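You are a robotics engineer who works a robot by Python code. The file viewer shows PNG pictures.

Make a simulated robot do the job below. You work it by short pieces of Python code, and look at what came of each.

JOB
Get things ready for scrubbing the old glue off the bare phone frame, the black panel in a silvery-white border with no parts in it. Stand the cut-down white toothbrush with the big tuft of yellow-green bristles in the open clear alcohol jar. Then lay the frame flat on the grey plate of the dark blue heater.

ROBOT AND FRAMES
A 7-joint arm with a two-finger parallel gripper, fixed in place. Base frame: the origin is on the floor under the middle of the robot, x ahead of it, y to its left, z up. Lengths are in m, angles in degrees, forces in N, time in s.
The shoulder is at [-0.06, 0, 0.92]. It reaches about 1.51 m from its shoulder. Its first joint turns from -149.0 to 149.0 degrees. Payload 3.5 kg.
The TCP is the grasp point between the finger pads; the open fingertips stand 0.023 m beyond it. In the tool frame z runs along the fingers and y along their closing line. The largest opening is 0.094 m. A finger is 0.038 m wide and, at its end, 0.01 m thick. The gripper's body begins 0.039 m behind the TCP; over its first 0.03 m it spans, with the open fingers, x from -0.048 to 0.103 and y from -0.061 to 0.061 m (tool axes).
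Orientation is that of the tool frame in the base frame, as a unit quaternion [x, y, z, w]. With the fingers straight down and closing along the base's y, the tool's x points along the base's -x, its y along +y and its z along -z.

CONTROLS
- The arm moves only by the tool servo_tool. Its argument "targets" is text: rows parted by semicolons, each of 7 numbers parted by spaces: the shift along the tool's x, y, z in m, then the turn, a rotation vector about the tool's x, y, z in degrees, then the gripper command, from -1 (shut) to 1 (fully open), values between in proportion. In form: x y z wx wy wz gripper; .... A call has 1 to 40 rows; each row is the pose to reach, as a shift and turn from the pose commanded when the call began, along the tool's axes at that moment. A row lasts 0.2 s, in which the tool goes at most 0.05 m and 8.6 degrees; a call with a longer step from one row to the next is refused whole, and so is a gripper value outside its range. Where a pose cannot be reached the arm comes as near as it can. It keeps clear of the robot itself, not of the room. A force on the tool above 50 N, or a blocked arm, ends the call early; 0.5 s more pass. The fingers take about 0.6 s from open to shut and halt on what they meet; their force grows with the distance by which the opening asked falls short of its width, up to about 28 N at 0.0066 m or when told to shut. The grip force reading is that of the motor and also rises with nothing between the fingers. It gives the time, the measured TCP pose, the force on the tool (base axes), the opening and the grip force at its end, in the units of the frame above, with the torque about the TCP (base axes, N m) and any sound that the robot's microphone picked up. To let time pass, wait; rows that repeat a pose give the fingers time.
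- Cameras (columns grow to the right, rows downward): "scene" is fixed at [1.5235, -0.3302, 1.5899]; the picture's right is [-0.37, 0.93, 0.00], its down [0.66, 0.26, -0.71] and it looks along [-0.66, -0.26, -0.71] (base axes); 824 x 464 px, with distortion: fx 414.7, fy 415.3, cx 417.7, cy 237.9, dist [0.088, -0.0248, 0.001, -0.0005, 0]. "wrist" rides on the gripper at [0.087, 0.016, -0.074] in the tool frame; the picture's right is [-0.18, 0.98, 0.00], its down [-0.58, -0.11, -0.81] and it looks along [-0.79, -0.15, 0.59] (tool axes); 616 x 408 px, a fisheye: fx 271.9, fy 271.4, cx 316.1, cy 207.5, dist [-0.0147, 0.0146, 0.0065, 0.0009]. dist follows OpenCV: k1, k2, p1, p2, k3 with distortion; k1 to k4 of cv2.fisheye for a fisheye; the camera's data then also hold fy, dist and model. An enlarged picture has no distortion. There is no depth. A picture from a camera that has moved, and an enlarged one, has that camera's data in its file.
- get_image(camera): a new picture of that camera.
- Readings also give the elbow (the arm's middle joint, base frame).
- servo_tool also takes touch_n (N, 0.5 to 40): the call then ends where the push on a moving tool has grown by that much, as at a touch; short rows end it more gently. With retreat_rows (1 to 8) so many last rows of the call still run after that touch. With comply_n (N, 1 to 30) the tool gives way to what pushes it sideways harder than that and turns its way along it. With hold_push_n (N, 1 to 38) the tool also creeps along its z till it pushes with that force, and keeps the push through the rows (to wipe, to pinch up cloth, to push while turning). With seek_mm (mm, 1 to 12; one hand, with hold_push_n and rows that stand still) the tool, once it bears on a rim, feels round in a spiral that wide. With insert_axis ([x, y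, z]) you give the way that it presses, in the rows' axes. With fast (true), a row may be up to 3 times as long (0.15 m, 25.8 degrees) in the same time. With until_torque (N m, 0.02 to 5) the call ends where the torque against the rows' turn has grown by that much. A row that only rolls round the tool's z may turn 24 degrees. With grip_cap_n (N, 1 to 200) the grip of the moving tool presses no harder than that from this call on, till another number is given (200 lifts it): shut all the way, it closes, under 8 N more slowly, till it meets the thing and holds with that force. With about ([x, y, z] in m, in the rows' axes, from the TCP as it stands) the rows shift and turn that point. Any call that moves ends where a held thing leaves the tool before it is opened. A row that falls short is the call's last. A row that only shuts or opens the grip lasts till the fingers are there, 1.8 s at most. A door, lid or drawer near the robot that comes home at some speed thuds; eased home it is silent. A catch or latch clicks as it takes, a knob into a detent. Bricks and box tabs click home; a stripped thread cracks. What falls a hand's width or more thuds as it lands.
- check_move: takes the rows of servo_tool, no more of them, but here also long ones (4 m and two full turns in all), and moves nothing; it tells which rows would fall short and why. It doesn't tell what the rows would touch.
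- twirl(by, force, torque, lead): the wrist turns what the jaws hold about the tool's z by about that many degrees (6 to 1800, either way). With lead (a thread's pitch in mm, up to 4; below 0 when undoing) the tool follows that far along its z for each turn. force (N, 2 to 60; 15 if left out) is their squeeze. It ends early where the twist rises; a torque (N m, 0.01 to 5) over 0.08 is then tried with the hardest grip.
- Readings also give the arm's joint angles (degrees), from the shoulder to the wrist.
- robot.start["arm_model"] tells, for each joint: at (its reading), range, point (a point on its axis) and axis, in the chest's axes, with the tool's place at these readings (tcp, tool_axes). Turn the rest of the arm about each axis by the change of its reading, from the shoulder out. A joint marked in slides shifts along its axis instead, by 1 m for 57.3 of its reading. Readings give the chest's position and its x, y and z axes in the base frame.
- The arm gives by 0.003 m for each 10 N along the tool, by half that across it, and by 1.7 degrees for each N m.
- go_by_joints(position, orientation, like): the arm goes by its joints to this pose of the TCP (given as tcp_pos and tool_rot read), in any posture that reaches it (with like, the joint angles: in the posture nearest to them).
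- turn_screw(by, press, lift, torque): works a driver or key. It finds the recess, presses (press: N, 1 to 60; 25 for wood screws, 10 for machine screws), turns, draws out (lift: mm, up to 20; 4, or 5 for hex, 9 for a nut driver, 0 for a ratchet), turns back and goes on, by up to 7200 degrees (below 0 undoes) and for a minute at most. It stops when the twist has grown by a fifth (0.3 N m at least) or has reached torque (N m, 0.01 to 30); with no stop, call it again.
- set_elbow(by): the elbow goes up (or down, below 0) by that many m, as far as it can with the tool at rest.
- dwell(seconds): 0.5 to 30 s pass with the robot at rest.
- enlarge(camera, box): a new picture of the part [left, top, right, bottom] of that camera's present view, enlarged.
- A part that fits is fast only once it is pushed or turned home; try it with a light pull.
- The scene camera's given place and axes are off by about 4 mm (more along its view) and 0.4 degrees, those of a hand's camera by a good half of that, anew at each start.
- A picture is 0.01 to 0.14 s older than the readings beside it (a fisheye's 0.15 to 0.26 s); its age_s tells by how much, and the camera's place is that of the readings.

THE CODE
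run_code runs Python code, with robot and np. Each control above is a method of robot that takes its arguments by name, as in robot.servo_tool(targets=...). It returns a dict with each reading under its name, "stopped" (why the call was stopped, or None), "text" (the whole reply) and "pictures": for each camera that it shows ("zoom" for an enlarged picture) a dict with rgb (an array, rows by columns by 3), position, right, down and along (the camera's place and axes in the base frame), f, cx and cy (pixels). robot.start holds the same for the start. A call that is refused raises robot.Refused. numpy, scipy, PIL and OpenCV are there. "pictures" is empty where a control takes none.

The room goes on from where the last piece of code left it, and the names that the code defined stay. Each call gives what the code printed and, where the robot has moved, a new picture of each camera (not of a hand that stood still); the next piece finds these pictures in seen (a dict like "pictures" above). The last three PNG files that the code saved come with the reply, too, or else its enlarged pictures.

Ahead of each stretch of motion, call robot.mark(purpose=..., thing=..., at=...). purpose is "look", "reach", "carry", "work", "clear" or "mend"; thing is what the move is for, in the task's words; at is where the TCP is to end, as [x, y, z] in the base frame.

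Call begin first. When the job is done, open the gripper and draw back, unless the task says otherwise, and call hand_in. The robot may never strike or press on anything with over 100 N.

Request:
begin()

```text
The code runs in /workdir/runs/start0.
time_s: 0.0
tcp_pos: [0.1472, -0.7799, 1.0123]
tool_rot: [0.0, 1.0, 0.001, 0.0]
force: [0.7, 0.2, 0.0]
ft_torque: [0.02, -0.02, 0.02]
grip_width: 0.0943
gripper_force: 0.1
joint angles: [75.0, 108.3, 6.3, 11.4, 0.0, -108.3, -75.0]
elbow: [0.1238, -0.6844, 1.1529]
chest position: [-0.0603, 0.0003, 0.9193]
chest axes: [[1.0, 0.0, 0.0006], [0.0, 1.0, 0.0011], [-0.0006, -0.0011, 1.0]]
at 0 s; pictures: scene, wrist
```

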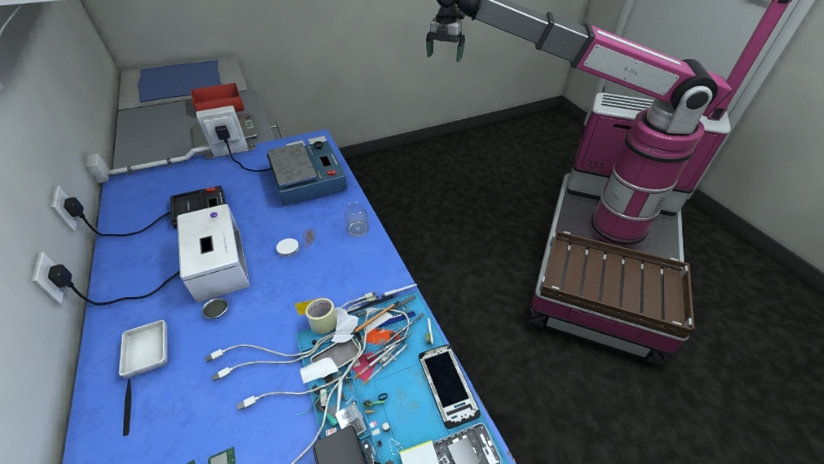

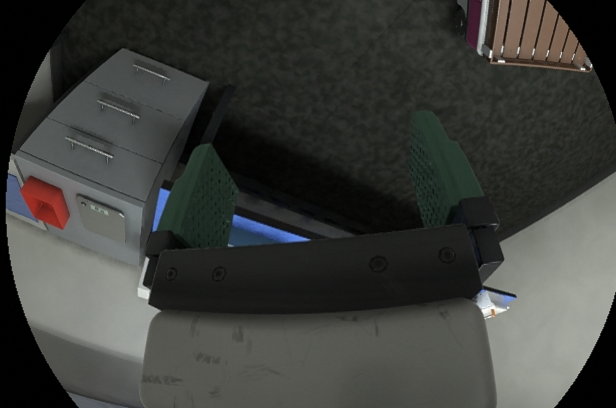

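```python
from PIL import Image
print(robot.start.keys())
print(robot.start['arm_model'])
s=robot.start['pictures']['scene']
print({k:v for k,v in s.items() if k!='rgb'})
w=robot.start['pictures']['wrist']
print({k:v for k,v in w.items() if k!='rgb'})
z1=robot.enlarge(camera='scene',box=[290,270,470,400])
z2=robot.enlarge(camera='scene',box=[370,330,530,464])
z3=robot.enlarge(camera='scene',box=[240,120,400,270])
print({k:(v if k!='rgb' else v.shape) for k,v in z1['pictures']['zoom'].items()})
```

```text
dict_keys(['stopped', 'text', 'time_s', 'tcp_pos', 'tool_rot', 'force', 'ft_torque', 'grip_width', 'gripper_force', 'joint angles', 'elbow', 'chest position', 'chest axes', 'pictures', 'arm_model'])
{'at': [74.99, 108.31, 6.32, 11.37, -0.01, -108.3, -75.01], 'range': [[-147.0, 147.0], [38.0, 138.0], [0.0, 23.0], [0.0, 23.0], [-164.0, 164.0], [-115.0, 115.0], [-172.0, 172.0]], 'point': [[0.0005, 0.0009, -0.1291], [0.0005, 0.001, 0.0009], [0.131, -0.4851, 0.168], [0.1848, -0.6853, 0.2368], [0.1848, -0.6853, 0.2368], [0.2094, -0.777, 0.2683], [0.2093, -0.777, 0.2033]], 'axis': [[-0.0006, -0.0011, -1.0], [-0.9659, -0.259, 0.0009], [0.246, -0.9166, 0.315], [0.246, -0.9166, 0.315], [0.246, -0.9166, 0.315], [-0.9659, -0.2589, 0.0011], [-0.0008, -0.0013, -1.0]], 'slides': [False, False, True, True, False, False, False], 'tcp': [0.2092, -0.7772, 0.0963], 'tool_axes': [[-1.0, -0.0003, 0.0008], [-0.0003, 1.0, -0.0013], [-0.0008, -0.0013, -1.0]]}
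{'position': array([ 1.5235, -0.3302,  1.5899]), 'right': array([-0.369 ,  0.9294,  0.    ]), 'down': array([ 0.6588,  0.2615, -0.7055]), 'along': array([-0.6557, -0.2603, -0.7088]), 'f': 414.7, 'cx': 417.7, 'cy': 237.9, 'fy': 415.3, 'dist': array([ 0.088 , -0.0248,  0.001 , -0.0005,  0.    ]), 'model': 'radial', 'age_s': 0.045}
{'position': array([ 0.0613, -0.7636,  1.0865]), 'right': array([1.834e-01, 9.831e-01, 8.000e-04]), 'down': array([ 0.5807, -0.109 ,  0.8067]), 'along': array([ 0.7932, -0.1474, -0.5908]), 'f': 271.9, 'cx': 316.1, 'cy': 207.5, 'fy': 271.4, 'dist': array([-0.0147,  0.0146,  0.0065,  0.0009]), 'model': 'fisheye', 'age_s': 0.172}
{'position': array([ 1.5235, -0.3302,  1.5899]), 'right': array([-0.369 ,  0.9294,  0.    ]), 'down': array([ 0.6588,  0.2615, -0.7055]), 'along': array([-0.6557, -0.2603, -0.7088]), 'f': 1492.6, 'cx': 545.8, 'cy': -114.4, 'age_s': 0.045, 'rgb': (460, 824, 3)}
at 0 s; pictures: 002_zoom.png, 003_zoom.png, 004_zoom.png
```

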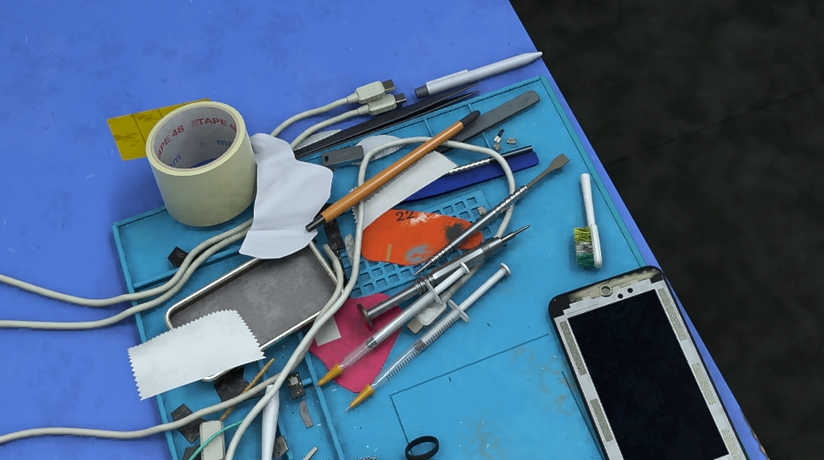

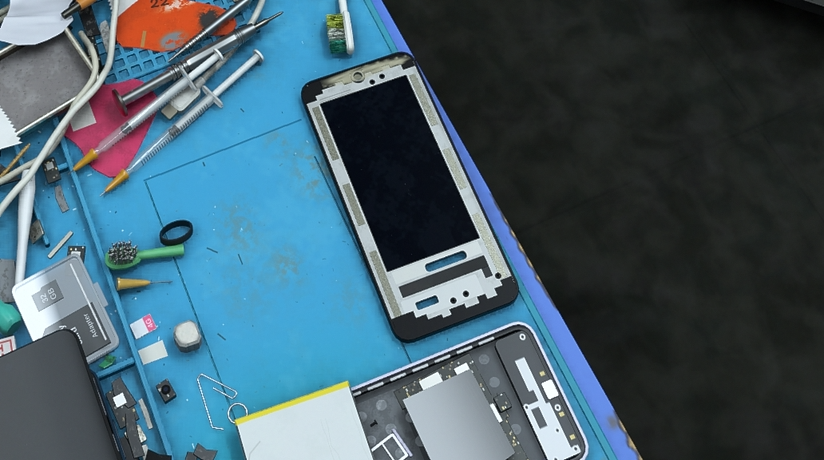

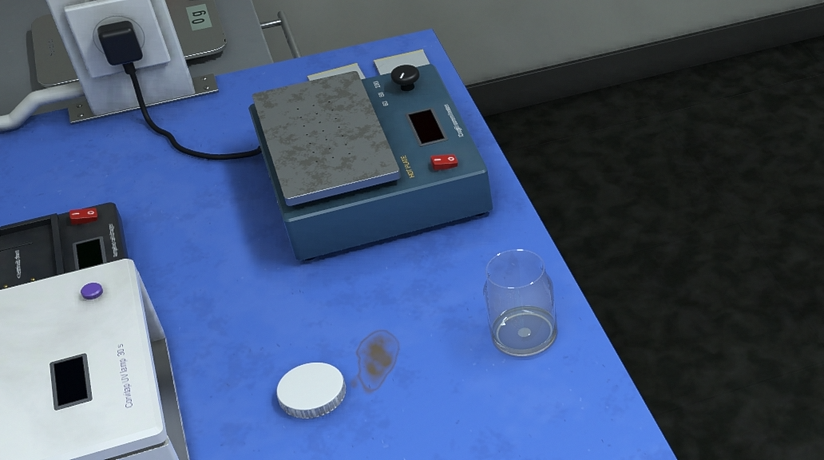

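```python
zb=robot.enlarge(camera='scene',box=[390,305,470,355])['pictures']['zoom']
zj=robot.enlarge(camera='scene',box=[320,195,400,245])['pictures']['zoom']
zh=robot.enlarge(camera='scene',box=[250,130,370,210])['pictures']['zoom']
for z in (zb,zj,zh): print({k:(v if k!='rgb' else v.shape) for k,v in z.items()})
```

```text
{'position': array([ 1.5235, -0.3302,  1.5899]), 'right': array([-0.369 ,  0.9294,  0.    ]), 'down': array([ 0.6588,  0.2615, -0.7055]), 'along': array([-0.6557, -0.2603, -0.7088]), 'f': 3864.7, 'cx': 297.9, 'cy': -621.9, 'age_s': 0.045, 'rgb': (460, 824, 3)}
{'position': array([ 1.5235, -0.3302,  1.5899]), 'right': array([-0.369 ,  0.9294,  0.    ]), 'down': array([ 0.6588,  0.2615, -0.7055]), 'along': array([-0.6557, -0.2603, -0.7088]), 'f': 3821.0, 'cx': 941.0, 'cy': 394.3, 'age_s': 0.045, 'rgb': (460, 824, 3)}
{'position': array([ 1.5235, -0.3302,  1.5899]), 'right': array([-0.369 ,  0.9294,  0.    ]), 'down': array([ 0.6588,  0.2615, -0.7055]), 'along': array([-0.6557, -0.2603, -0.7088]), 'f': 2397.3, 'cx': 1026.8, 'cy': 619.0, 'age_s': 0.045, 'rgb': (460, 824, 3)}
at 0 s; pictures: 005_zoom.png, 006_zoom.png, 007_zoom.png
```

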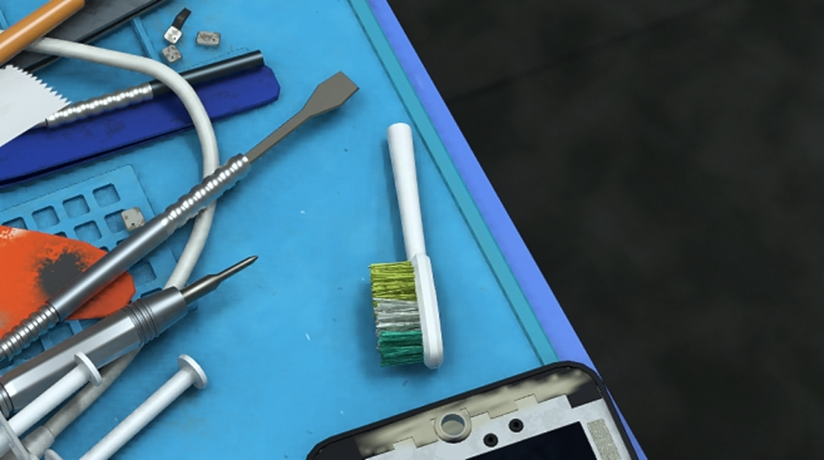

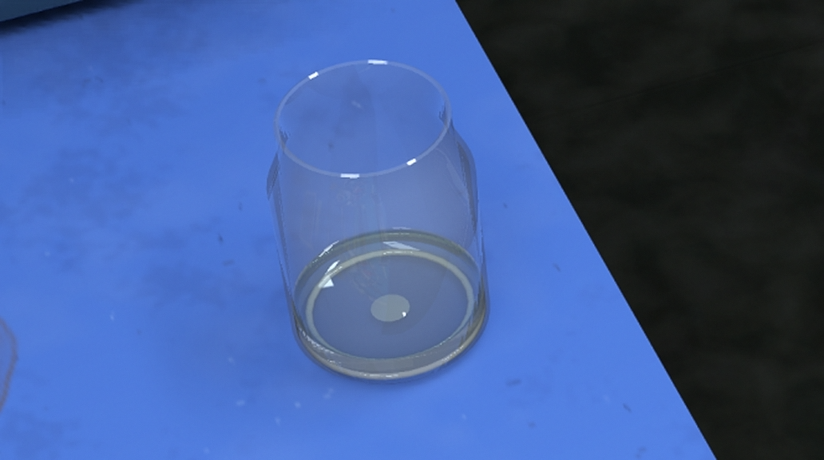

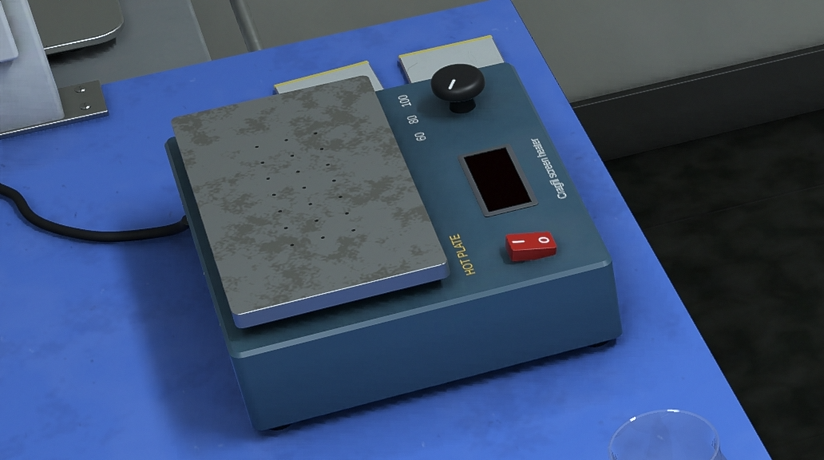

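```python
import cv2
from scipy.spatial.transform import Rotation as R, Slerp
def ray(p,u,v):
    f=p['f'];fy=p.get('fy',f)
    if 'dist' in p and p.get('model')=='fisheye':
        K=np.array([[f,0,p['cx']],[0,fy,p['cy']],[0,0,1.]])
        xd=(u-p['cx'])/f; yd=(v-p['cy'])/fy; td=np.hypot(xd,yd); k=p['dist']; t=td
        for _ in range(30): t=t-(t*(1+k[0]*t**2+k[1]*t**4+k[2]*t**6+k[3]*t**8)-td)/(1+3*k[0]*t**2+5*k[1]*t**4+7*k[2]*t**6+9*k[3]*t**8)
        d=np.array([np.sin(t)*xd/td,np.sin(t)*yd/td,np.cos(t)])
    elif 'dist' in p:
        K=np.array([[f,0,p['cx']],[0,fy,p['cy']],[0,0,1.]])
        x,y=cv2.undistortPoints(np.array([[[u,v]]],float),K,np.array(p['dist'],float))[0,0]
        d=np.array([x,y,1.])
    else:
        d=np.array([(u-p['cx'])/f,(v-p['cy'])/fy,1.])
    d=d[0]*np.array(p['right'])+d[1]*np.array(p['down'])+d[2]*np.array(p['along'])
    return np.array(p['position']),d/np.linalg.norm(d)
def onz(p,u,v,z):
    o,d=ray(p,u,v); return o+d*(z-o[2])/d[2]
def tri(*rs):
    A=np.zeros((3,3));b=np.zeros(3)
    for o,d in rs:
        M=np.eye(3)-np.outer(d,d);A+=M;b+=M@o
    x=np.linalg.solve(A,b)
    return x,[float(np.linalg.norm((np.eye(3)-np.outer(d,d))@(x-o))) for o,d in rs]
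def proj(p,X):
    X=np.array(X,float)-np.array(p['position'])
    x,y,z=X@np.array(p['right']),X@np.array(p['down']),X@np.array(p['along'])
    f=p['f'];fy=p.get('fy',f)
    if p.get('model')=='fisheye':
        r=np.hypot(x,y);t=np.arctan2(r,z);k=p['dist'];td=t*(1+k[0]*t**2+k[1]*t**4+k[2]*t**6+k[3]*t**8)
        return np.array([p['cx']+f*td*x/r,p['cy']+fy*td*y/r])
    x,y=x/z,y/z
    if 'dist' in p:
        k=p['dist'];r2=x*x+y*y;c=1+k[0]*r2+k[1]*r2*r2+k[4]*r2**3
        x,y=x*c+2*k[2]*x*y+k[3]*(r2+2*x*x),y*c+k[2]*(r2+2*y*y)+2*k[3]*x*y
    return np.array([p['cx']+f*x,p['cy']+fy*y])
np.set_printoptions(precision=4,suppress=True)
zw=robot.enlarge(camera='wrist',box=[60,150,260,270])['pictures']['zoom']
zc=robot.enlarge(camera='scene',box=[180,70,360,180])['pictures']['zoom']
zw2=robot.enlarge(camera='wrist',box=[440,260,540,340])['pictures']['zoom']
print({k:(v if k!='rgb' else v.shape) for k,v in zw.items()})
```

```text
{'position': array([ 0.0613, -0.7636,  1.0865]), 'right': array([0.1834, 0.9831, 0.0008]), 'down': array([ 0.5807, -0.109 ,  0.8067]), 'along': array([ 0.7932, -0.1474, -0.5908]), 'f': 516.5, 'cx': 723.9, 'cy': 300.4, 'age_s': 0.172, 'rgb': (616, 616, 3)}
at 0 s; pictures: 008_zoom.png, 009_zoom.png, 010_zoom.png
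```

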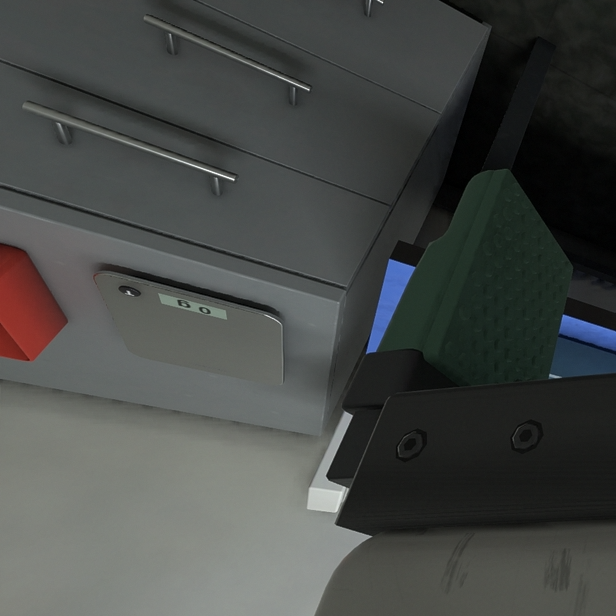

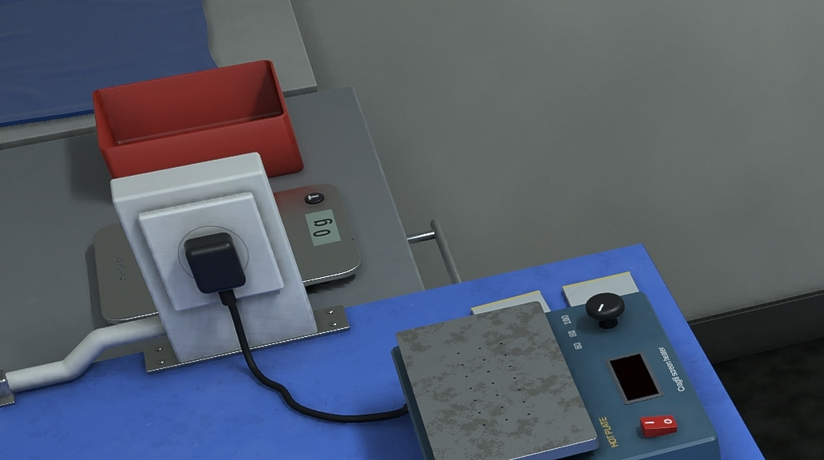

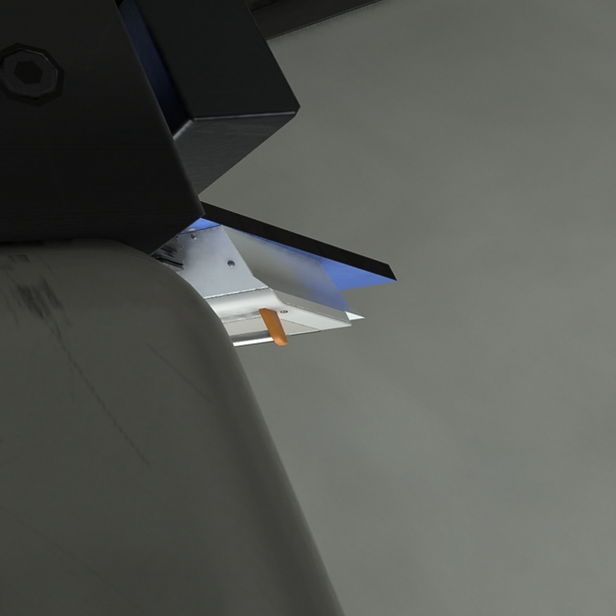

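```python
X,e=tri(ray(zw,389,259),ray(zc,642,243));print(X,e)
print(tri(ray(zw,129,291),ray(zc,314,198)))
H=X[2]
for n,p,uv,dz in [('handle end',zb,(400,128),.006),('head end',zb,(433,366),.008),('jar base',zj,(390,308),0.003),('frame TL',z2['pictures']['zoom'],(298,85),.008),('frame TR',z2['pictures']['zoom'],(411,50),.008),('frame BR',z2['pictures']['zoom'],(524,300),.008),('frame BL',z2['pictures']['zoom'],(397,346),.008),('edge1',zj,(457,0),0),('edge2',zj,(715,458),0),('edge3',zb,(388,0),0),('heater fl',zh,(255,432),.004),('heater fr',zh,(622,337),.004)]:
    print(n,onz(p,*uv,H+dz))
print(onz(zw2,397,280,H))
```

```text
[ 0.3668 -1.1458  0.7716] [0.006184641314527881, 0.006184641314528055]
(array([ 0.384 , -1.4918,  0.75  ]), [0.008274239366953888, 0.008274239366953711])
handle end [ 1.0071 -0.5079  0.7776]
head end [ 1.0676 -0.4769  0.7796]
jar base [ 0.797  -0.8012  0.7746]
frame TL [ 1.0996 -0.4989  0.7796]
frame TR [ 1.0515 -0.4427  0.7796]
frame BR [ 1.1747 -0.3364  0.7796]
frame BL [ 1.2233 -0.3929  0.7796]
edge1 [ 0.6525 -0.8513  0.7716]
edge2 [ 0.8161 -0.6833  0.7716]
edge3 [ 0.9679 -0.5258  0.7716]
heater fl [ 0.7907 -1.0525  0.7756]
heater fr [ 0.6505 -0.9132  0.7756]
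[1.6558 0.2128 0.7716]
at 0 s; pictures: none, as the robot has not moved
```

```python
zg=robot.enlarge(camera='scene',box=[400,0,500,70])['pictures']['zoom']
zf=robot.enlarge(camera='wrist',box=[380,100,520,240])['pictures']['zoom']
zf2=robot.enlarge(camera='wrist',box=[130,130,270,270])['pictures']['zoom']
for h in (0.06,0.07,0.08,0.09):
    pts=np.array([onz(zj,u,v,H+h) for u,v in [(275,128),(313,75),(377,61),(451,108),(411,162),(349,176)]])
    A=np.c_[2*pts[:,:2],np.ones(len(pts))];s_=np.linalg.lstsq(A,(pts[:,:2]**2).sum(1),rcond=None)[0]
    print(h,s_[:2],np.sqrt(s_[2]+s_[0]**2+s_[1]**2))
pts=np.array([onz(zj,u,v,H+0.002) for u,v in [(293,325),(312,359),(375,381),(440,367),(478,338),(490,305)]])
A=np.c_[2*pts[:,:2],np.ones(len(pts))];s_=np.linalg.lstsq(A,(pts[:,:2]**2).sum(1),rcond=None)[0]
print('base',s_[:2],np.sqrt(s_[2]+s_[0]**2+s_[1]**2))
for h in (0.06,0.07,0.08):
    print(h,[onz(zh,u,v,H+h) for u,v in [(171,117),(368,74),(448,263),(234,316),(232,354),(611,261)]])
```

```text
0.06 [ 0.7768 -0.8143] 0.026347393051121278
0.07 [ 0.7866 -0.8079] 0.025999953804894286
0.08 [ 0.7965 -0.8015] 0.02565251455865898
0.09 [ 0.8063 -0.7951] 0.025305075312445732
base [ 0.7973 -0.8008] 0.030232245054073563
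0.06 [array([ 0.6288, -1.2045,  0.8316]), array([ 0.5499, -1.1255,  0.8316]), array([ 0.6893, -0.9875,  0.8316]), array([ 0.7685, -1.0654,  0.8316]), array([ 0.7948, -1.0483,  0.8316]), array([ 0.6563, -0.909 ,  0.8316])]
0.07 [array([ 0.6406, -1.1929,  0.8416]), array([ 0.5628, -1.115 ,  0.8416]), array([ 0.7003, -0.9788,  0.8416]), array([ 0.7784, -1.0557,  0.8416]), array([ 0.8044, -1.0388,  0.8416]), array([ 0.6677, -0.9013,  0.8416])]
0.08 [array([ 0.6524, -1.1814,  0.8516]), array([ 0.5756, -1.1045,  0.8516]), array([ 0.7113, -0.9701,  0.8516]), array([ 0.7884, -1.046 ,  0.8516]), array([ 0.814 , -1.0294,  0.8516]), array([ 0.6792, -0.8937,  0.8516])]
at 0 s; pictures: 011_zoom.png, 012_zoom.png, 013_zoom.png
```

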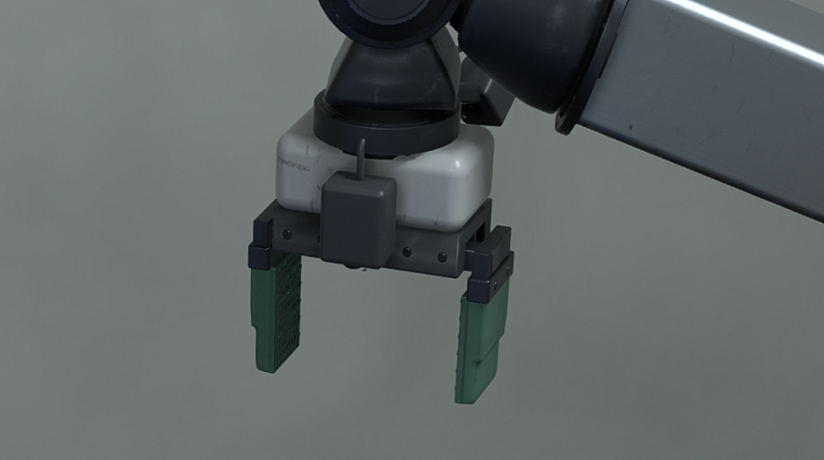

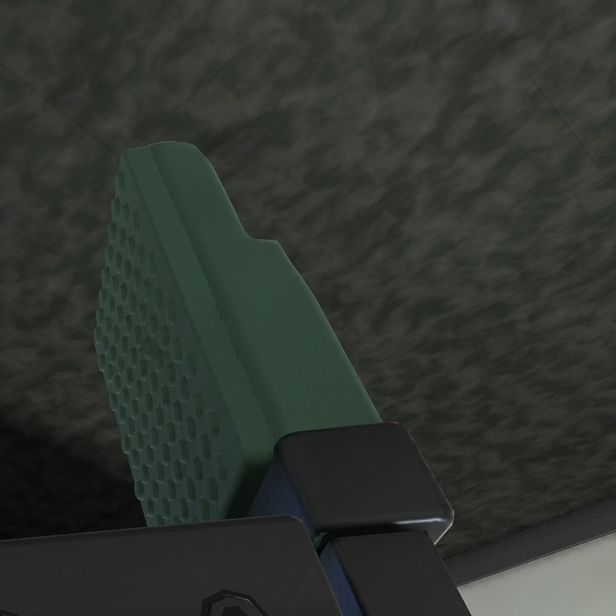

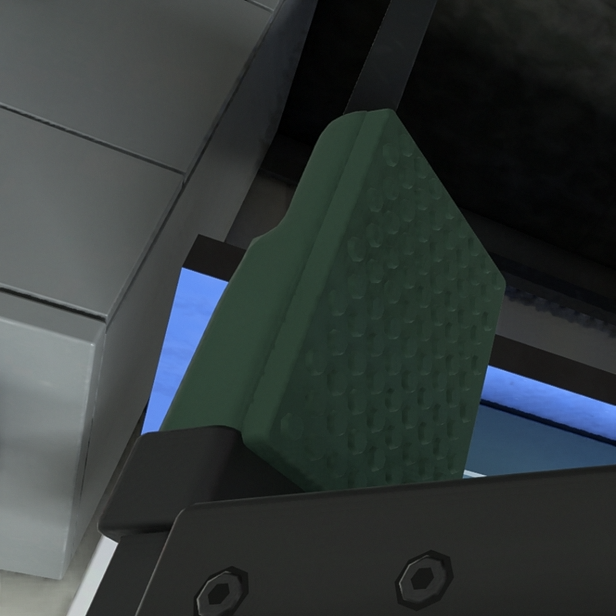

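```python
def projv(p,X):
    X=X-np.array(p['position'])
    x,y,z=X@np.array(p['right']),X@np.array(p['down']),X@np.array(p['along'])
    f=p['f'];fy=p.get('fy',f)
    if p.get('model')=='fisheye':
        r=np.hypot(x,y);t=np.arctan2(r,z);k=p['dist'];td=t*(1+k[0]*t**2+k[1]*t**4+k[2]*t**6+k[3]*t**8)
        return p['cx']+f*td*x/r,p['cy']+fy*td*y/r
    x,y=x/z,y/z
    if 'dist' in p:
        k=p['dist'];r2=x*x+y*y;c=1+k[0]*r2+k[1]*r2*r2+k[4]*r2**3
        x,y=x*c+2*k[2]*x*y+k[3]*(r2+2*x*x),y*c+k[2]*(r2+2*y*y)+2*k[3]*x*y
    return p['cx']+f*x,p['cy']+fy*y
def ortho(p,c,half,z,name=None,n=800,step=0.01):
    xs=np.linspace(c[0]-half,c[0]+half,n);ys=np.linspace(c[1]+half,c[1]-half,n)
    XX,YY=np.meshgrid(xs,ys);u,v=projv(p,np.dstack([XX,YY,np.full_like(XX,z)]))
    im=cv2.remap(np.ascontiguousarray(p['rgb']),u.astype('f4'),v.astype('f4'),cv2.INTER_CUBIC)
    if name:
        ov=im.copy()
        for x in np.arange(np.ceil(xs[0]/step),xs[-1]/step)*step:
            i=int(round((x-xs[0])/(2*half)*(n-1)));cv2.line(ov,(i,0),(i,n),(255,255,0),1);cv2.putText(im,'%.2f'%x,(i+2,12),0,.4,(255,0,0));cv2.putText(ov,'%.2f'%x,(i+2,12),0,.4,(255,0,0))
        for y in np.arange(np.ceil(ys[-1]/step),ys[0]/step)*step:
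            j=int(round((ys[0]-y)/(2*half)*(n-1)));cv2.line(ov,(0,j),(n,j),(255,255,0),1);cv2.putText(im,'%.2f'%y,(2,j-2),0,.4,(255,0,0));cv2.putText(ov,'%.2f'%y,(2,j-2),0,.4,(255,0,0))
        im=cv2.addWeighted(im,.7,ov,.3,0);Image.fromarray(im).save(name)
    return im
ortho(zb,(1.03,-0.50),0.07,H+0.006,'o1.png')
# finger corners in the tool frame
T0=np.array(robot.start['tcp_pos']);R0=R.from_quat(robot.start['tool_rot'])
def ony(p,u,v,y,T,Rm):
    o,d=ray(p,u,v);o=Rm.inv().apply(o-T);d=Rm.inv().apply(d);return o+d*(y-o[1])/d[1]
print(ony(zf2,394,109,-.047,T0,R0),ony(zf2,505,279,-.047,T0,R0),ony(zf2,268,476,-.047,T0,R0))
print(ony(zf,121,151,.047,T0,R0),ony(zf,95,340,.047,T0,R0))
am=robot.start['arm_model'];CP=np.array(robot.start['chest position']);CA=np.array(robot.start['chest axes'])
def fk(q):
    Rm=np.eye(3);t=np.zeros(3)
    for i in range(7):
        a=np.array(am['axis'][i]);a=a/np.linalg.norm(a);p=np.array(am['point'][i]);dq=np.radians(q[i]-am['at'][i])
        if am['slides'][i]: Ri=np.eye(3);ti=a*dq
        else: Ri=R.from_rotvec(a*dq).as_matrix();ti=p-Ri@p
        t=Rm@ti+t;Rm=Rm@Ri
    return CP+CA.T@(Rm@np.array(am['tcp'])+t),R.from_matrix(CA.T@Rm@np.array(am['tool_axes']).T)
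from scipy.optimize import least_squares
def ik(P,Rt,q0):
    def f(q):
        p,r=fk(q);return np.r_[(p-P)*10,(r*Rt.inv()).as_rotvec(),1e-5*(q-q0)]
    return least_squares(f,np.array(q0,float)).x
def down(az,pitch=0):
    # tool x at azimuth az when straight down; pitch swings the fingers up toward that azimuth
    a=np.radians(az);x=np.array([np.cos(a),np.sin(a),0]);z=np.array([0,0,-1.]);y=np.cross(z,x)
    return R.from_matrix(np.c_[x,y,z])*R.from_euler('y',pitch,degrees=True)
q=np.array(am['at'])
for P,Rt in [((1.0,-.51,.80),down(207)),((.9,-.65,.93),down(220,35)),((.8,-.79,.87),down(235,72)),((.9,-.65,.95),down(228,35)),((1.137,-.418,.8),down(221)),((.67,-1.085,.87),down(225))]:
    q=ik(np.array(P),Rt,q);print(q.round(1),Rt.as_matrix()[:,2])
```

```text
[ 0.0177 -0.047   0.0212] [-0.0176 -0.047   0.0211] [ 0.0162 -0.047  -0.0321]
[0.0151 0.047  0.0252] [-0.0212  0.047   0.0247]
[ 25.8  92.5  15.7  20.8   0.  -92.5 -52.8] [ 0.  0. -1.]
[  29.6   97.2   16.4   21.4  -34.3 -107.5  -77.2] [-0.4394 -0.3687 -0.8192]
[ 34.6  90.1  15.2  20.2 -72.  -90.4 -90. ] [-0.5455 -0.7791 -0.309 ]
[  29.4   98.2   16.1   21.1  -35.2 -104.   -84.4] [-0.3838 -0.4263 -0.8192]
[ 19.3  92.3  18.4  23.4   0.  -92.3 -60.3] [ 0.  0. -1.]
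[  56.1   95.3   19.7   24.7    0.   -95.3 -101.1] [ 0.  0. -1.]
at 0 s; pictures: o1.png
```

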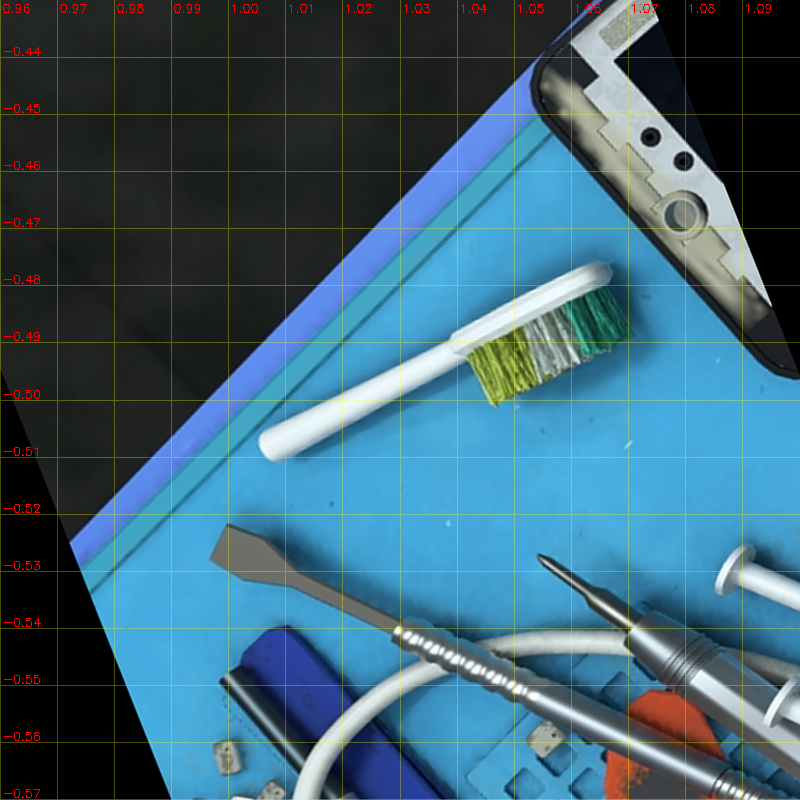

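```python
state={'P':np.array(robot.start['tcp_pos']),'R':R.from_quat(robot.start['tool_rot']),'g':1.0}
def gw(w): return float(np.clip(2*w/0.094-1,-1,1))
def rows_of(poses):
    P0,R0_=state['P'],state['R'];out=[]
    for P,Rm,g in poses:
        d=R0_.inv().apply(P-P0);w=np.degrees((R0_.inv()*Rm).as_rotvec())
        out.append(' '.join('%.5f'%v for v in [*d,*w,g]))
    return '; '.join(out)
def path(ctrl,Rt=None,g=None,v=0.045,wv=7.5,rspan=(0,1),nmin=2):
    # Bezier path through control points, eased at both ends
    C=np.array([state['P']]+[np.array(c,float) for c in ctrl]);Rt=state['R'] if Rt is None else Rt;g=state['g'] if g is None else g
    sl=Slerp([0,1],R.concatenate([state['R'],Rt]))
    t=np.linspace(0,1,401);B=np.repeat(C[None],len(t),0)
    while B.shape[1]>1: B=B[:,:-1]*(1-t)[:,None,None]+B[:,1:]*t[:,None,None]
    B=B[:,0];ang=np.degrees((state['R'].inv()*Rt).magnitude());rt=np.clip((t-rspan[0])/(rspan[1]-rspan[0]),0,1)
    if rspan!=(0,1): rt=rt*rt*(3-2*rt)
    c=np.r_[0,np.cumsum(np.maximum(np.linalg.norm(np.diff(B,axis=0),axis=1)/v,np.diff(rt)*ang/wv)+1e-9)]
    n=nmin
    while True:
        k=np.arange(n);sp=np.minimum(1,np.minimum(k+1,n-k)/3.0)
        if sp.sum()>=c[-1]: break
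        n+=1
    u=np.interp(np.cumsum(sp)/sp.sum()*c[-1],c,t)
    return [(np.array([np.interp(x,t,B[:,i]) for i in range(3)]),sl(float(np.interp(x,t,rt))),state['g']+(g-state['g'])*x) for x in u]
def go(poses,**kw):
    r=robot.servo_tool(targets=rows_of(poses),**kw)
    if r['stopped']: state.update(P=np.array(r['tcp_pos']),R=R.from_quat(r['tool_rot']),g=poses[-1][2])
    else: state.update(P=poses[-1][0],R=poses[-1][1],g=poses[-1][2])
    print(r['text']);print('aim',poses[-1][0],'off',np.array(r['tcp_pos'])-poses[-1][0],np.degrees((R.from_quat(r['tool_rot'])*poses[-1][1].inv()).as_rotvec()))
    return r
robot.mark(purpose='reach',thing='white toothbrush',at=[1.021,-0.50,0.80])
ps=path([(0.55,-0.68,1.0),(0.95,-0.53,0.89)],down(207.5),gw(0.06));print(len(ps))
r1=go(ps)
w1=robot.get_image(camera='wrist')['pictures']['wrist']
print(proj(w1,[1.03,-0.5,H]))
```

```text
21
time_s: 5.4
tcp_pos: [0.9504, -0.5291, 0.8907]
tool_rot: [-0.237, 0.972, 0.0, -0.001]
force: [-0.5, 0.1, 0.0]
ft_torque: [-0.03, -0.01, 0.01]
grip_width: 0.0592
gripper_force: 0.0
joint angles: [27.6, 97.2, 15.5, 19.4, -0.1, -97.2, -55.0]
elbow: [0.8619, -0.4829, 1.0524]
joints allow a turn about the tool's z of: [220.0, -110.0]
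chest position: [-0.0599, 0.0007, 0.9193]
chest axes: [[1.0, 0.0001, 0.0001], [-0.0001, 1.0, 0.0007], [-0.0001, -0.0007, 1.0]]
aim [ 0.95 -0.53  0.89] off [0.0004 0.0009 0.0007] [-0.0272  0.1113 -0.0942]
[321.6399 151.8285]
at 5 s; pictures: scene, wrist
```

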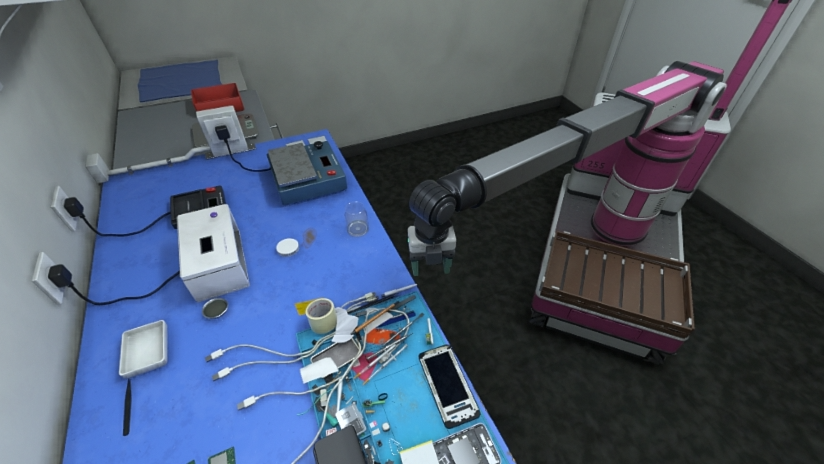

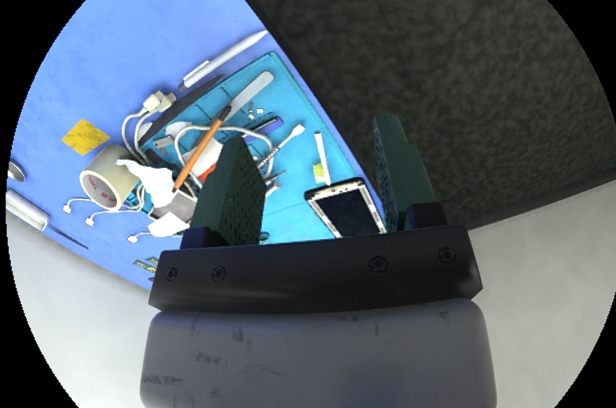

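```python
a1=robot.enlarge(camera='wrist',box=[265,105,385,225])['pictures']['zoom']
a1b=robot.enlarge(camera='wrist',box=[170,20,420,270])['pictures']['zoom']
sg1=robot.enlarge(camera='scene',box=[392,240,472,290])['pictures']['zoom']
print({k:(v if k!='rgb' else v.shape) for k,v in a1.items()})
```

```text
{'position': array([ 0.8664, -0.5545,  0.9639]), 'right': array([-0.2879,  0.9577, -0.0007]), 'down': array([0.5678, 0.1712, 0.8052]), 'along': array([ 0.7712,  0.2314, -0.593 ]), 'f': 1300.8, 'cx': 260.4, 'cy': 529.9, 'age_s': 0.172, 'rgb': (616, 616, 3)}
at 5 s; pictures: 017_zoom.png, 018_zoom.png, 019_zoom.png
```

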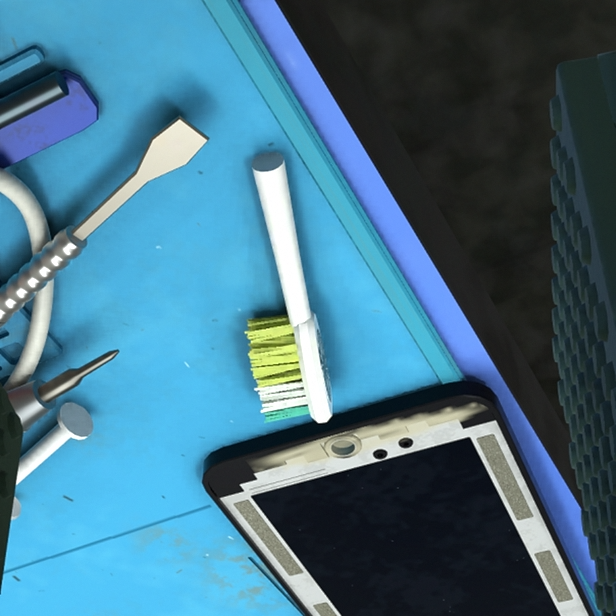

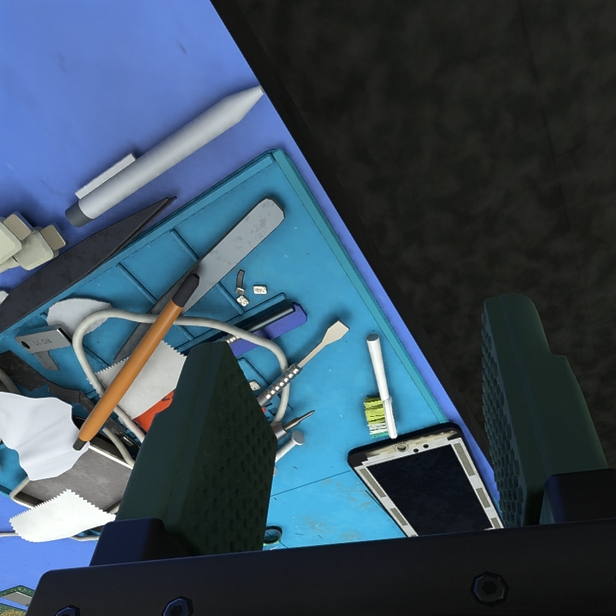

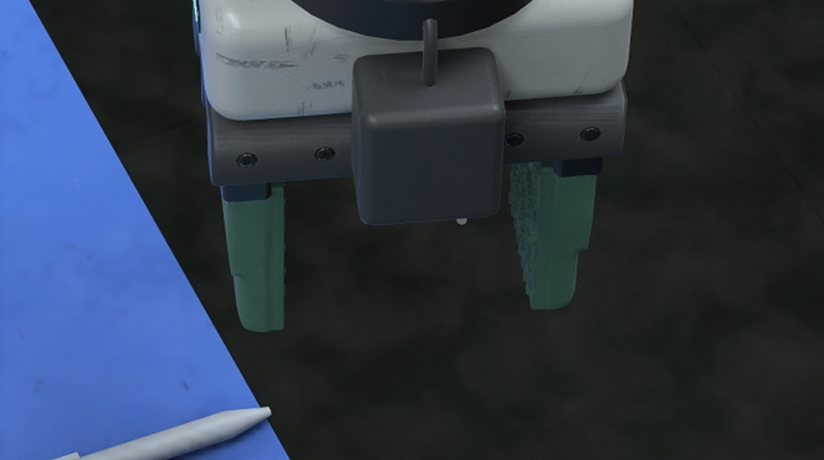

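```python
T1=np.array(r1['tcp_pos']);R1=R.from_quat(r1['tool_rot'])
for y in (-.0296,.0296):
    print('scene finger',proj(sg1,T1+R1.apply([-.018,y,.023])),' wrist',proj(a1b,T1+R1.apply([.018,y,.023])),proj(a1b,T1+R1.apply([-.018,y,.023])))
for y in (-.047,.047):
    print('scene finger0',proj(zg,T0+R0.apply([-.018,y,.023])),proj(zg,T0+R0.apply([.018,y,.023])))
Z1=z1['pictures']['zoom'];Z2=z2['pictures']['zoom']
for n,a,b in [('screw1',(490.5,440),(380,454)),('screw2',(516,425),(405,442.5)),('spud1',(358,88),(208,139)),('spud2',(340,71),(180,118)),('driver',(257,258),(118,352)),('speck',(308,337),(159,247)),('head start',(420,256),(302,320))]:
    print(n,*tri(ray(zb,*a),ray(a1,*b)))
print('chip',*tri(ray(zb,208,38),ray(a1b,260,289)))
print('pen',*tri(ray(sg1,270,412),ray(a1b,262,91)))
print('matcorner',*tri(ray(Z1,544,76),ray(a1b,283,148)))
```

```text
scene finger [276.0627 372.5854]  wrist [231.9981 340.1899] [281.7484 439.3731]
scene finger [518.745  353.4072]  wrist [489.5536 299.0216] [489.0837 413.1433]
scene finger0 [271.1632 410.2424] [295.6917 383.2532]
scene finger0 [447.8411 438.7841] [469.9005 410.869 ]
screw1 [ 1.078  -0.4605  0.7731] [0.0018170304384919347, 0.0018170304384918382]
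screw2 [ 1.0723 -0.4564  0.7732] [0.0020305184723294362, 0.002030518472329202]
spud1 [ 1.0013 -0.5224  0.7795] [0.000963458720058471, 0.0009634587200583951]
spud2 [ 0.9984 -0.5281  0.7798] [0.0007897282791005066, 0.0007897282791006369]
driver [ 1.0561 -0.527   0.7798] [0.0005517617472306762, 0.0005517617472306945]
speck [ 1.0541 -0.5175  0.7475] [0.003453925732700231, 0.0034539257327001658]
head start [ 1.0395 -0.4922  0.7766] [0.0016121511890150014, 0.0016121511890150834]
chip [ 0.9974 -0.5635  0.7738] [0.00015088098939692747, 0.0001508809893966878]
pen [ 0.9264 -0.5704  0.7789] [0.0001732422072273812, 0.0001732422072271957]
matcorner [ 0.9412 -0.5624  0.7757] [0.00021427565654254816, 0.0002142756565425706]
at 5 s; pictures: none, as the robot has not moved
```

```python
def corr(p,x,kind):
    # x: 6 numbers in camera axes (shift m, turn rad)
    M=np.c_[p['right'],p['down'],p['along']];q=dict(p)
    q['position']=np.array(p['position'])+M@x[:3];M2=M@R.from_rotvec(x[3:]).as_matrix()
    q['right'],q['down'],q['along']=M2.T;return q
def isscene(p): return abs(p['position'][2]-1.5899)<1e-3
cal=np.zeros(12)
def C(p,x=None):
    x=cal if x is None else x
    return corr(p,x[:6] if isscene(p) else x[6:12],0)
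# (picture, pixel, T, R, signx, y)
fing=[(sg1,(284,329),T1,R1,-1,-.0296),(sg1,(531,309),T1,R1,-1,.0296),(zg,(274,373),T0,R0,-1,-.0471),(zg,(299,345),T0,R0,1,-.0471),(zg,(455,402),T0,R0,-1,.0471),
(a1b,(485,298),T1,R1,1,.0296),(a1b,(226,342),T1,R1,1,-.0296),(a1b,(277,438),T1,R1,-1,-.0296),(zf2,(394,109),T0,R0,1,-.0471),(zf2,(505,279),T0,R0,-1,-.0471),(zf,(121,151),T0,R0,1,.0471),(zf,(95,340),T0,R0,-1,.0471)]
ties={'screw1':[(zb,(490.5,440)),(a1,(380,454))],'screw2':[(zb,(516,425)),(a1,(405,442.5))],'spud1':[(zb,(358,88)),(a1,(208,139))],'spud2':[(zb,(340,71)),(a1,(180,118))],'driver':[(zb,(257,258)),(a1,(118,352))],
'chip':[(zb,(208,38)),(a1b,(260,289))],'pen':[(sg1,(270,412)),(a1b,(262,91))],'matcorner':[(Z1,(544,76)),(a1b,(283,148))],'corner':[(zw,(389,259)),(zc,(642,243))],'scalebtn':[(zw,(129,291)),(zc,(314,198))]}
def bundle():
    global cal,PT
    names=list(ties);x0=np.r_[cal,0.018,0.0,0.023,np.concatenate([tri(*[ray(C(p),*uv) for p,uv in ties[n]])[0] for n in names])]
    def f(x):
        r=[x[:3]/[.003,.003,.006],x[3:6]/np.radians(.35),x[6:9]/[.002,.002,.003],x[9:12]/np.radians(.2),[(x[12]-.018)/.001,x[13]/.0007,(x[14]-.023)/.0004]]
        for p,uv,T,Rm,sx,y in fing:
            X=T+Rm.apply([sx*x[12],y+np.sign(y)*x[13],x[14]]);r.append((proj(C(p,x),X)-uv)/(2.5 if isscene(p) else 1.5))
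        for i,n in enumerate(names):
            for p,uv in ties[n]: r.append((proj(C(p,x),x[15+3*i:18+3*i])-uv)/1.5)
        return np.concatenate(r)
    s_=least_squares(f,x0,loss='soft_l1',x_scale=0.003);cal=s_.x[:12];PT={n:s_.x[15+3*i:18+3*i] for i,n in enumerate(names)}
    print('rms',np.sqrt((s_.fun**2).mean()),'max',abs(s_.fun).max());print('scene',cal[:3],np.degrees(cal[3:6]),'wrist',cal[6:9],np.degrees(cal[9:]),s_.x[12:15])
    for n in names: print(n,PT[n],[ (proj(C(p),PT[n])-uv).round(1).tolist() for p,uv in ties[n]])
bundle()
print('handle end',tri(ray(C(zb),399,131),ray(C(a1),268,162)))
print('neck',tri(ray(C(zb),416,257),ray(C(a1),299,318)))
```

```text
rms 0.7987843407728211 max 4.288293089985359
scene [-0.0016  0.0013  0.0006] [-0.5849 -0.0444  0.0608] wrist [ 0.0008 -0.0005 -0.0024] [ 0.0221 -0.0553  0.0252] [0.0182 0.0006 0.023 ]
screw1 [ 1.0857 -0.4582  0.7654] [[-0.1, 0.0], [0.1, -0.0]]
screw2 [ 1.0799 -0.454   0.7655] [[-0.5, 0.0], [0.5, -0.0]]
spud1 [ 1.0078 -0.5214  0.7687] [[0.3, 0.0], [-0.2, 0.0]]
spud2 [ 1.0048 -0.5273  0.7688] [[0.5, 0.1], [-0.3, 0.0]]
driver [ 1.0638 -0.5262  0.7711] [[-0.1, -0.0], [0.1, -0.0]]
chip [ 1.0036 -0.5641  0.7621] [[0.1, 0.0], [-0.2, 0.0]]
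pen [ 0.9295 -0.5719  0.7627] [[-0.4, -0.1], [0.5, -0.0]]
matcorner [ 0.9451 -0.5631  0.7607] [[1.1, 0.2], [-0.5, 0.0]]
corner [ 0.3727 -1.151   0.7592] [[-0.0, 0.0], [0.0, 0.0]]
scalebtn [ 0.3877 -1.4992  0.7381] [[-0.2, 0.2], [0.1, 0.2]]
handle end (array([ 1.013 , -0.5084,  0.764 ]), [1.51953981542882e-05, 1.519539815439178e-05])
neck (array([ 1.047 , -0.4913,  0.767 ]), [6.029543156019358e-06, 6.029543155754535e-06])
at 5 s; pictures: none, as the robot has not moved
```

```python
robot.mark(purpose='reach',thing='white toothbrush',at=[1.028,-0.50,0.785])
ps=path([(1.015,-0.506,0.85),(1.0275,-0.500,0.812)],down(206.7),gw(0.018),v=0.035);print(len(ps))
r2=go(ps)
T2=np.array(r2['tcp_pos']);R2=R.from_quat(r2['tool_rot'])
a2=robot.enlarge(camera='wrist',box=[245,50,385,190])['pictures']['zoom']
a2b=robot.enlarge(camera='wrist',box=[280,130,430,280])['pictures']['zoom']
sg2=robot.enlarge(camera='scene',box=[390,300,470,350])['pictures']['zoom']
```

```text
6
time_s: 7.0
tcp_pos: [1.0276, -0.4985, 0.8137]
tool_rot: [-0.235, 0.972, 0.002, -0.001]
force: [1.0, -0.2, 0.2]
ft_torque: [0.0, 0.01, -0.03]
grip_width: 0.018
gripper_force: 0.1
joint angles: [24.6, 93.2, 17.0, 20.8, 0.0, -93.4, -51.6]
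elbow: [0.938, -0.4542, 0.9818]
joints allow a turn about the tool's z of: [220.0, -120.0]
chest position: [-0.0598, 0.0007, 0.9193]
chest axes: [[1.0, 0.0, 0.0], [0.0, 1.0, 0.0006], [0.0, -0.0006, 1.0]]
aim [ 1.0275 -0.5     0.812 ] off [0.0001 0.0015 0.0017] [0.1965 0.1644 0.4831]
at 7 s; pictures: scene, wrist, 021_zoom.png, 022_zoom.png, 023_zoom.png
```

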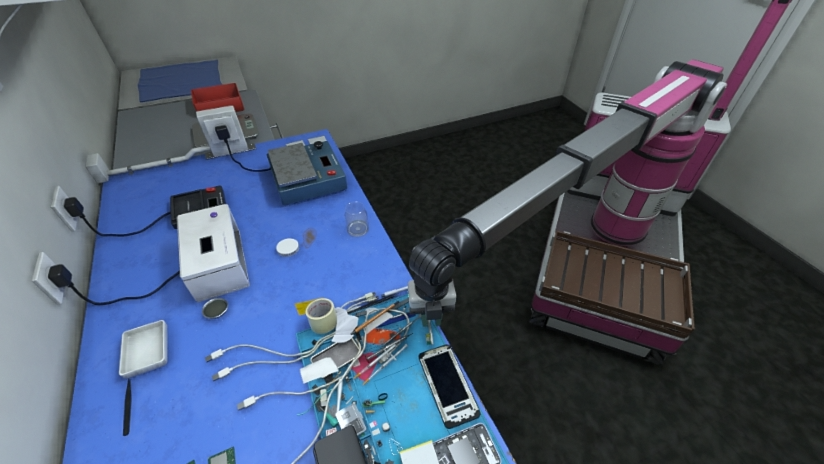

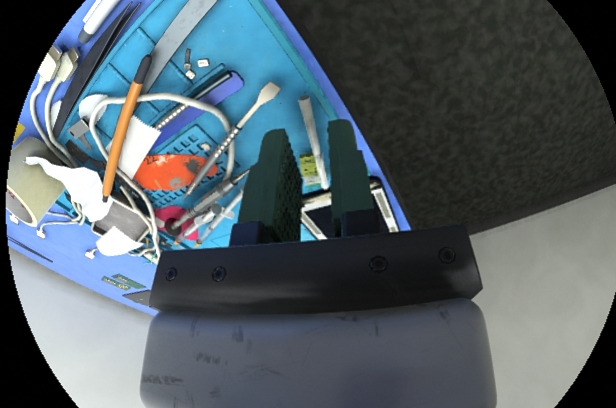

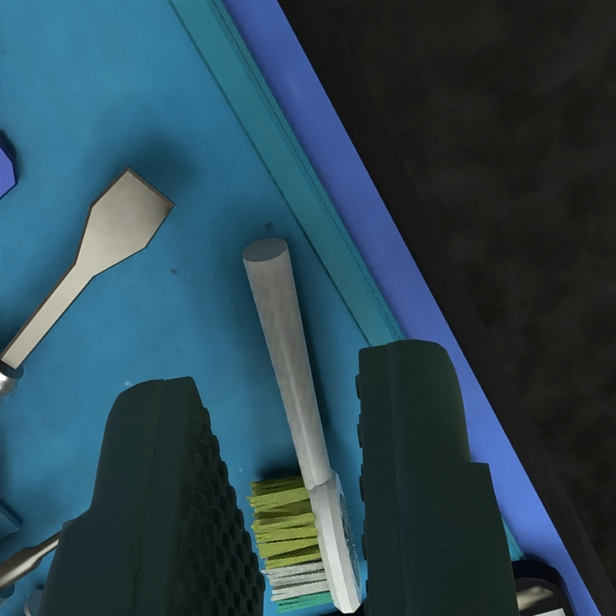

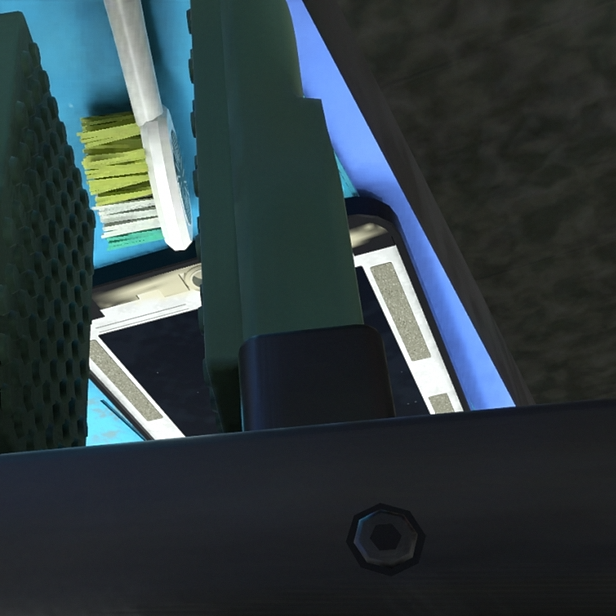

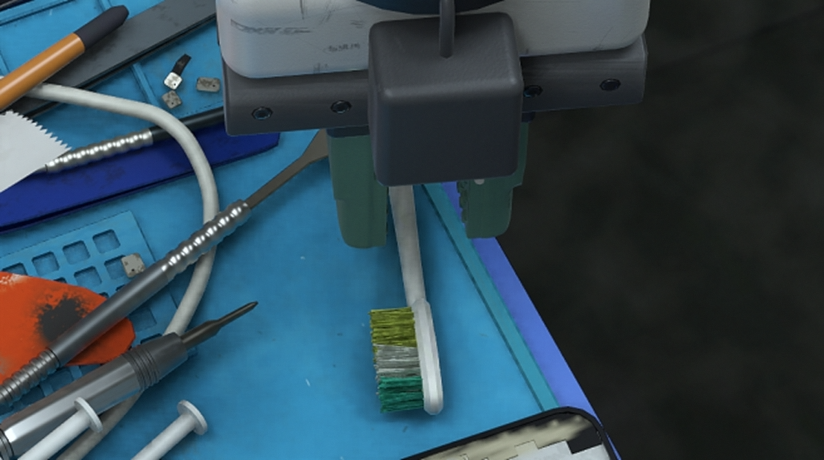

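```python
fing+=[(a2,(360,349),T2,R2,1,.009),(a2,(192,377),T2,R2,1,-.009),(sg2,(386,245),T2,R2,-1,-.009),(sg2,(468,238),T2,R2,-1,.009)]
ties['spud1'].append((a2,(175,205)));ties['spud2'].append((a2,(128,167)))
ties['hend']=[(a1,(268,162)),(a2,(265,249.5))]
ties['speck']=[(zb,(308,337)),(a1,(189,358))]
ties['speck2']=[(a1,(159,247)),(a2,(127,384))]
bundle()
he=PT['hend'];nk=tri(ray(C(zb),416,257),ray(C(a1),299,318),ray(C(a2),317,476))[0];print(he,nk)
b=(nk-he)*[1,1,0];b/=np.linalg.norm(b);nrm=np.array([b[1],-b[0],0]);print(np.degrees(np.arctan2(b[1],b[0])))
def sl(X): return np.array([(X-he)@b,(X-he)@nrm,X[2]])
for uv in [(175,205),(146,248),(95,276)]: print('spud',sl(onz(C(a2),*uv,PT['spud1'][2])))
for uv in [(252,482),(251,497),(300,478)]: print('bristle',sl(onz(C(a2),*uv,0.763)),sl(onz(C(a2),*uv,0.768)))
print('tcp',sl(T2),'neck',sl(nk),'end',sl(onz(C(zb),433,367,0.768)))
for z in (0.760,0.762,0.764): print(z,[sl(onz(C(a2),*uv,z)) for uv in [(170,0),(300,222),(368,345),(402,340)]])
```

```text
rms 0.8643753494325448 max 4.9192902374390615
scene [-0.0012  0.0011  0.    ] [-0.5948 -0.0571  0.024 ] wrist [ 0.0003 -0.0014 -0.0038] [-0.392   0.1251  0.1467] [0.0183 0.001  0.023 ]
screw1 [ 1.0862 -0.4575  0.7666] [[0.1, -0.0], [-0.2, 0.0]]
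screw2 [ 1.0804 -0.4533  0.7667] [[-0.2, 0.0], [0.2, -0.0]]
spud1 [ 1.0082 -0.5207  0.7692] [[0.8, 0.4], [1.1, 0.8], [-1.3, -0.5]]
spud2 [ 1.0051 -0.5268  0.7692] [[0.6, 0.3], [0.5, 0.3], [-0.6, -0.2]]
driver [ 1.0642 -0.5257  0.7718] [[-0.5, -0.1], [0.4, -0.0]]
chip [ 1.0038 -0.5637  0.7624] [[-0.1, -0.0], [0.1, -0.0]]
pen [ 0.9295 -0.5717  0.7627] [[-0.6, -0.1], [0.7, -0.0]]
matcorner [ 0.9452 -0.5628  0.7607] [[1.0, 0.2], [-0.5, 0.0]]
corner [ 0.3744 -1.1503  0.7603] [[0.2, -0.2], [-0.2, -0.2]]
scalebtn [ 0.3896 -1.498   0.7391] [[-0.0, 0.1], [0.0, 0.1]]
hend [ 1.0139 -0.5078  0.7638] [[-0.2, 0.1], [0.2, -0.1]]
speck [ 1.0734 -0.5084  0.7606] [[0.9, 0.1], [-0.8, 0.0]]
speck2 [ 1.0428 -0.5224  0.7612] [[-0.3, 0.4], [0.2, -0.3]]
[ 1.0139 -0.5078  0.7638] [ 1.0473 -0.4907  0.7677]
27.12078820682371
spud [-0.0109  0.0087  0.7692]
spud [-0.0062  0.014   0.7692]
spud [-0.0037  0.0218  0.7692]
bristle [0.0407 0.0116 0.763 ] [0.0363 0.0103 0.768 ]
bristle [0.044  0.0125 0.763 ] [0.0394 0.0113 0.768 ]
bristle [0.0414 0.0035 0.763 ] [0.0369 0.0026 0.768 ]
tcp [ 0.0165 -0.0021  0.8137] neck [0.0376 0.     0.7677] end [ 0.0678 -0.0005  0.768 ]
0.76 [array([-0.0292,  0.0044,  0.76  ]), array([-0.0008, -0.0049,  0.76  ]), array([ 0.02  , -0.0111,  0.76  ]), array([ 0.0201, -0.0162,  0.76  ])]
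0.762 [array([-0.0299,  0.0041,  0.762 ]), array([-0.0019, -0.0051,  0.762 ]), array([ 0.0186, -0.0113,  0.762 ]), array([ 0.0187, -0.0163,  0.762 ])]
0.764 [array([-0.0306,  0.0037,  0.764 ]), array([-0.003 , -0.0053,  0.764 ]), array([ 0.0172, -0.0114,  0.764 ]), array([ 0.0173, -0.0163,  0.764 ])]
at 7 s; pictures: none, as the robot has not moved
```

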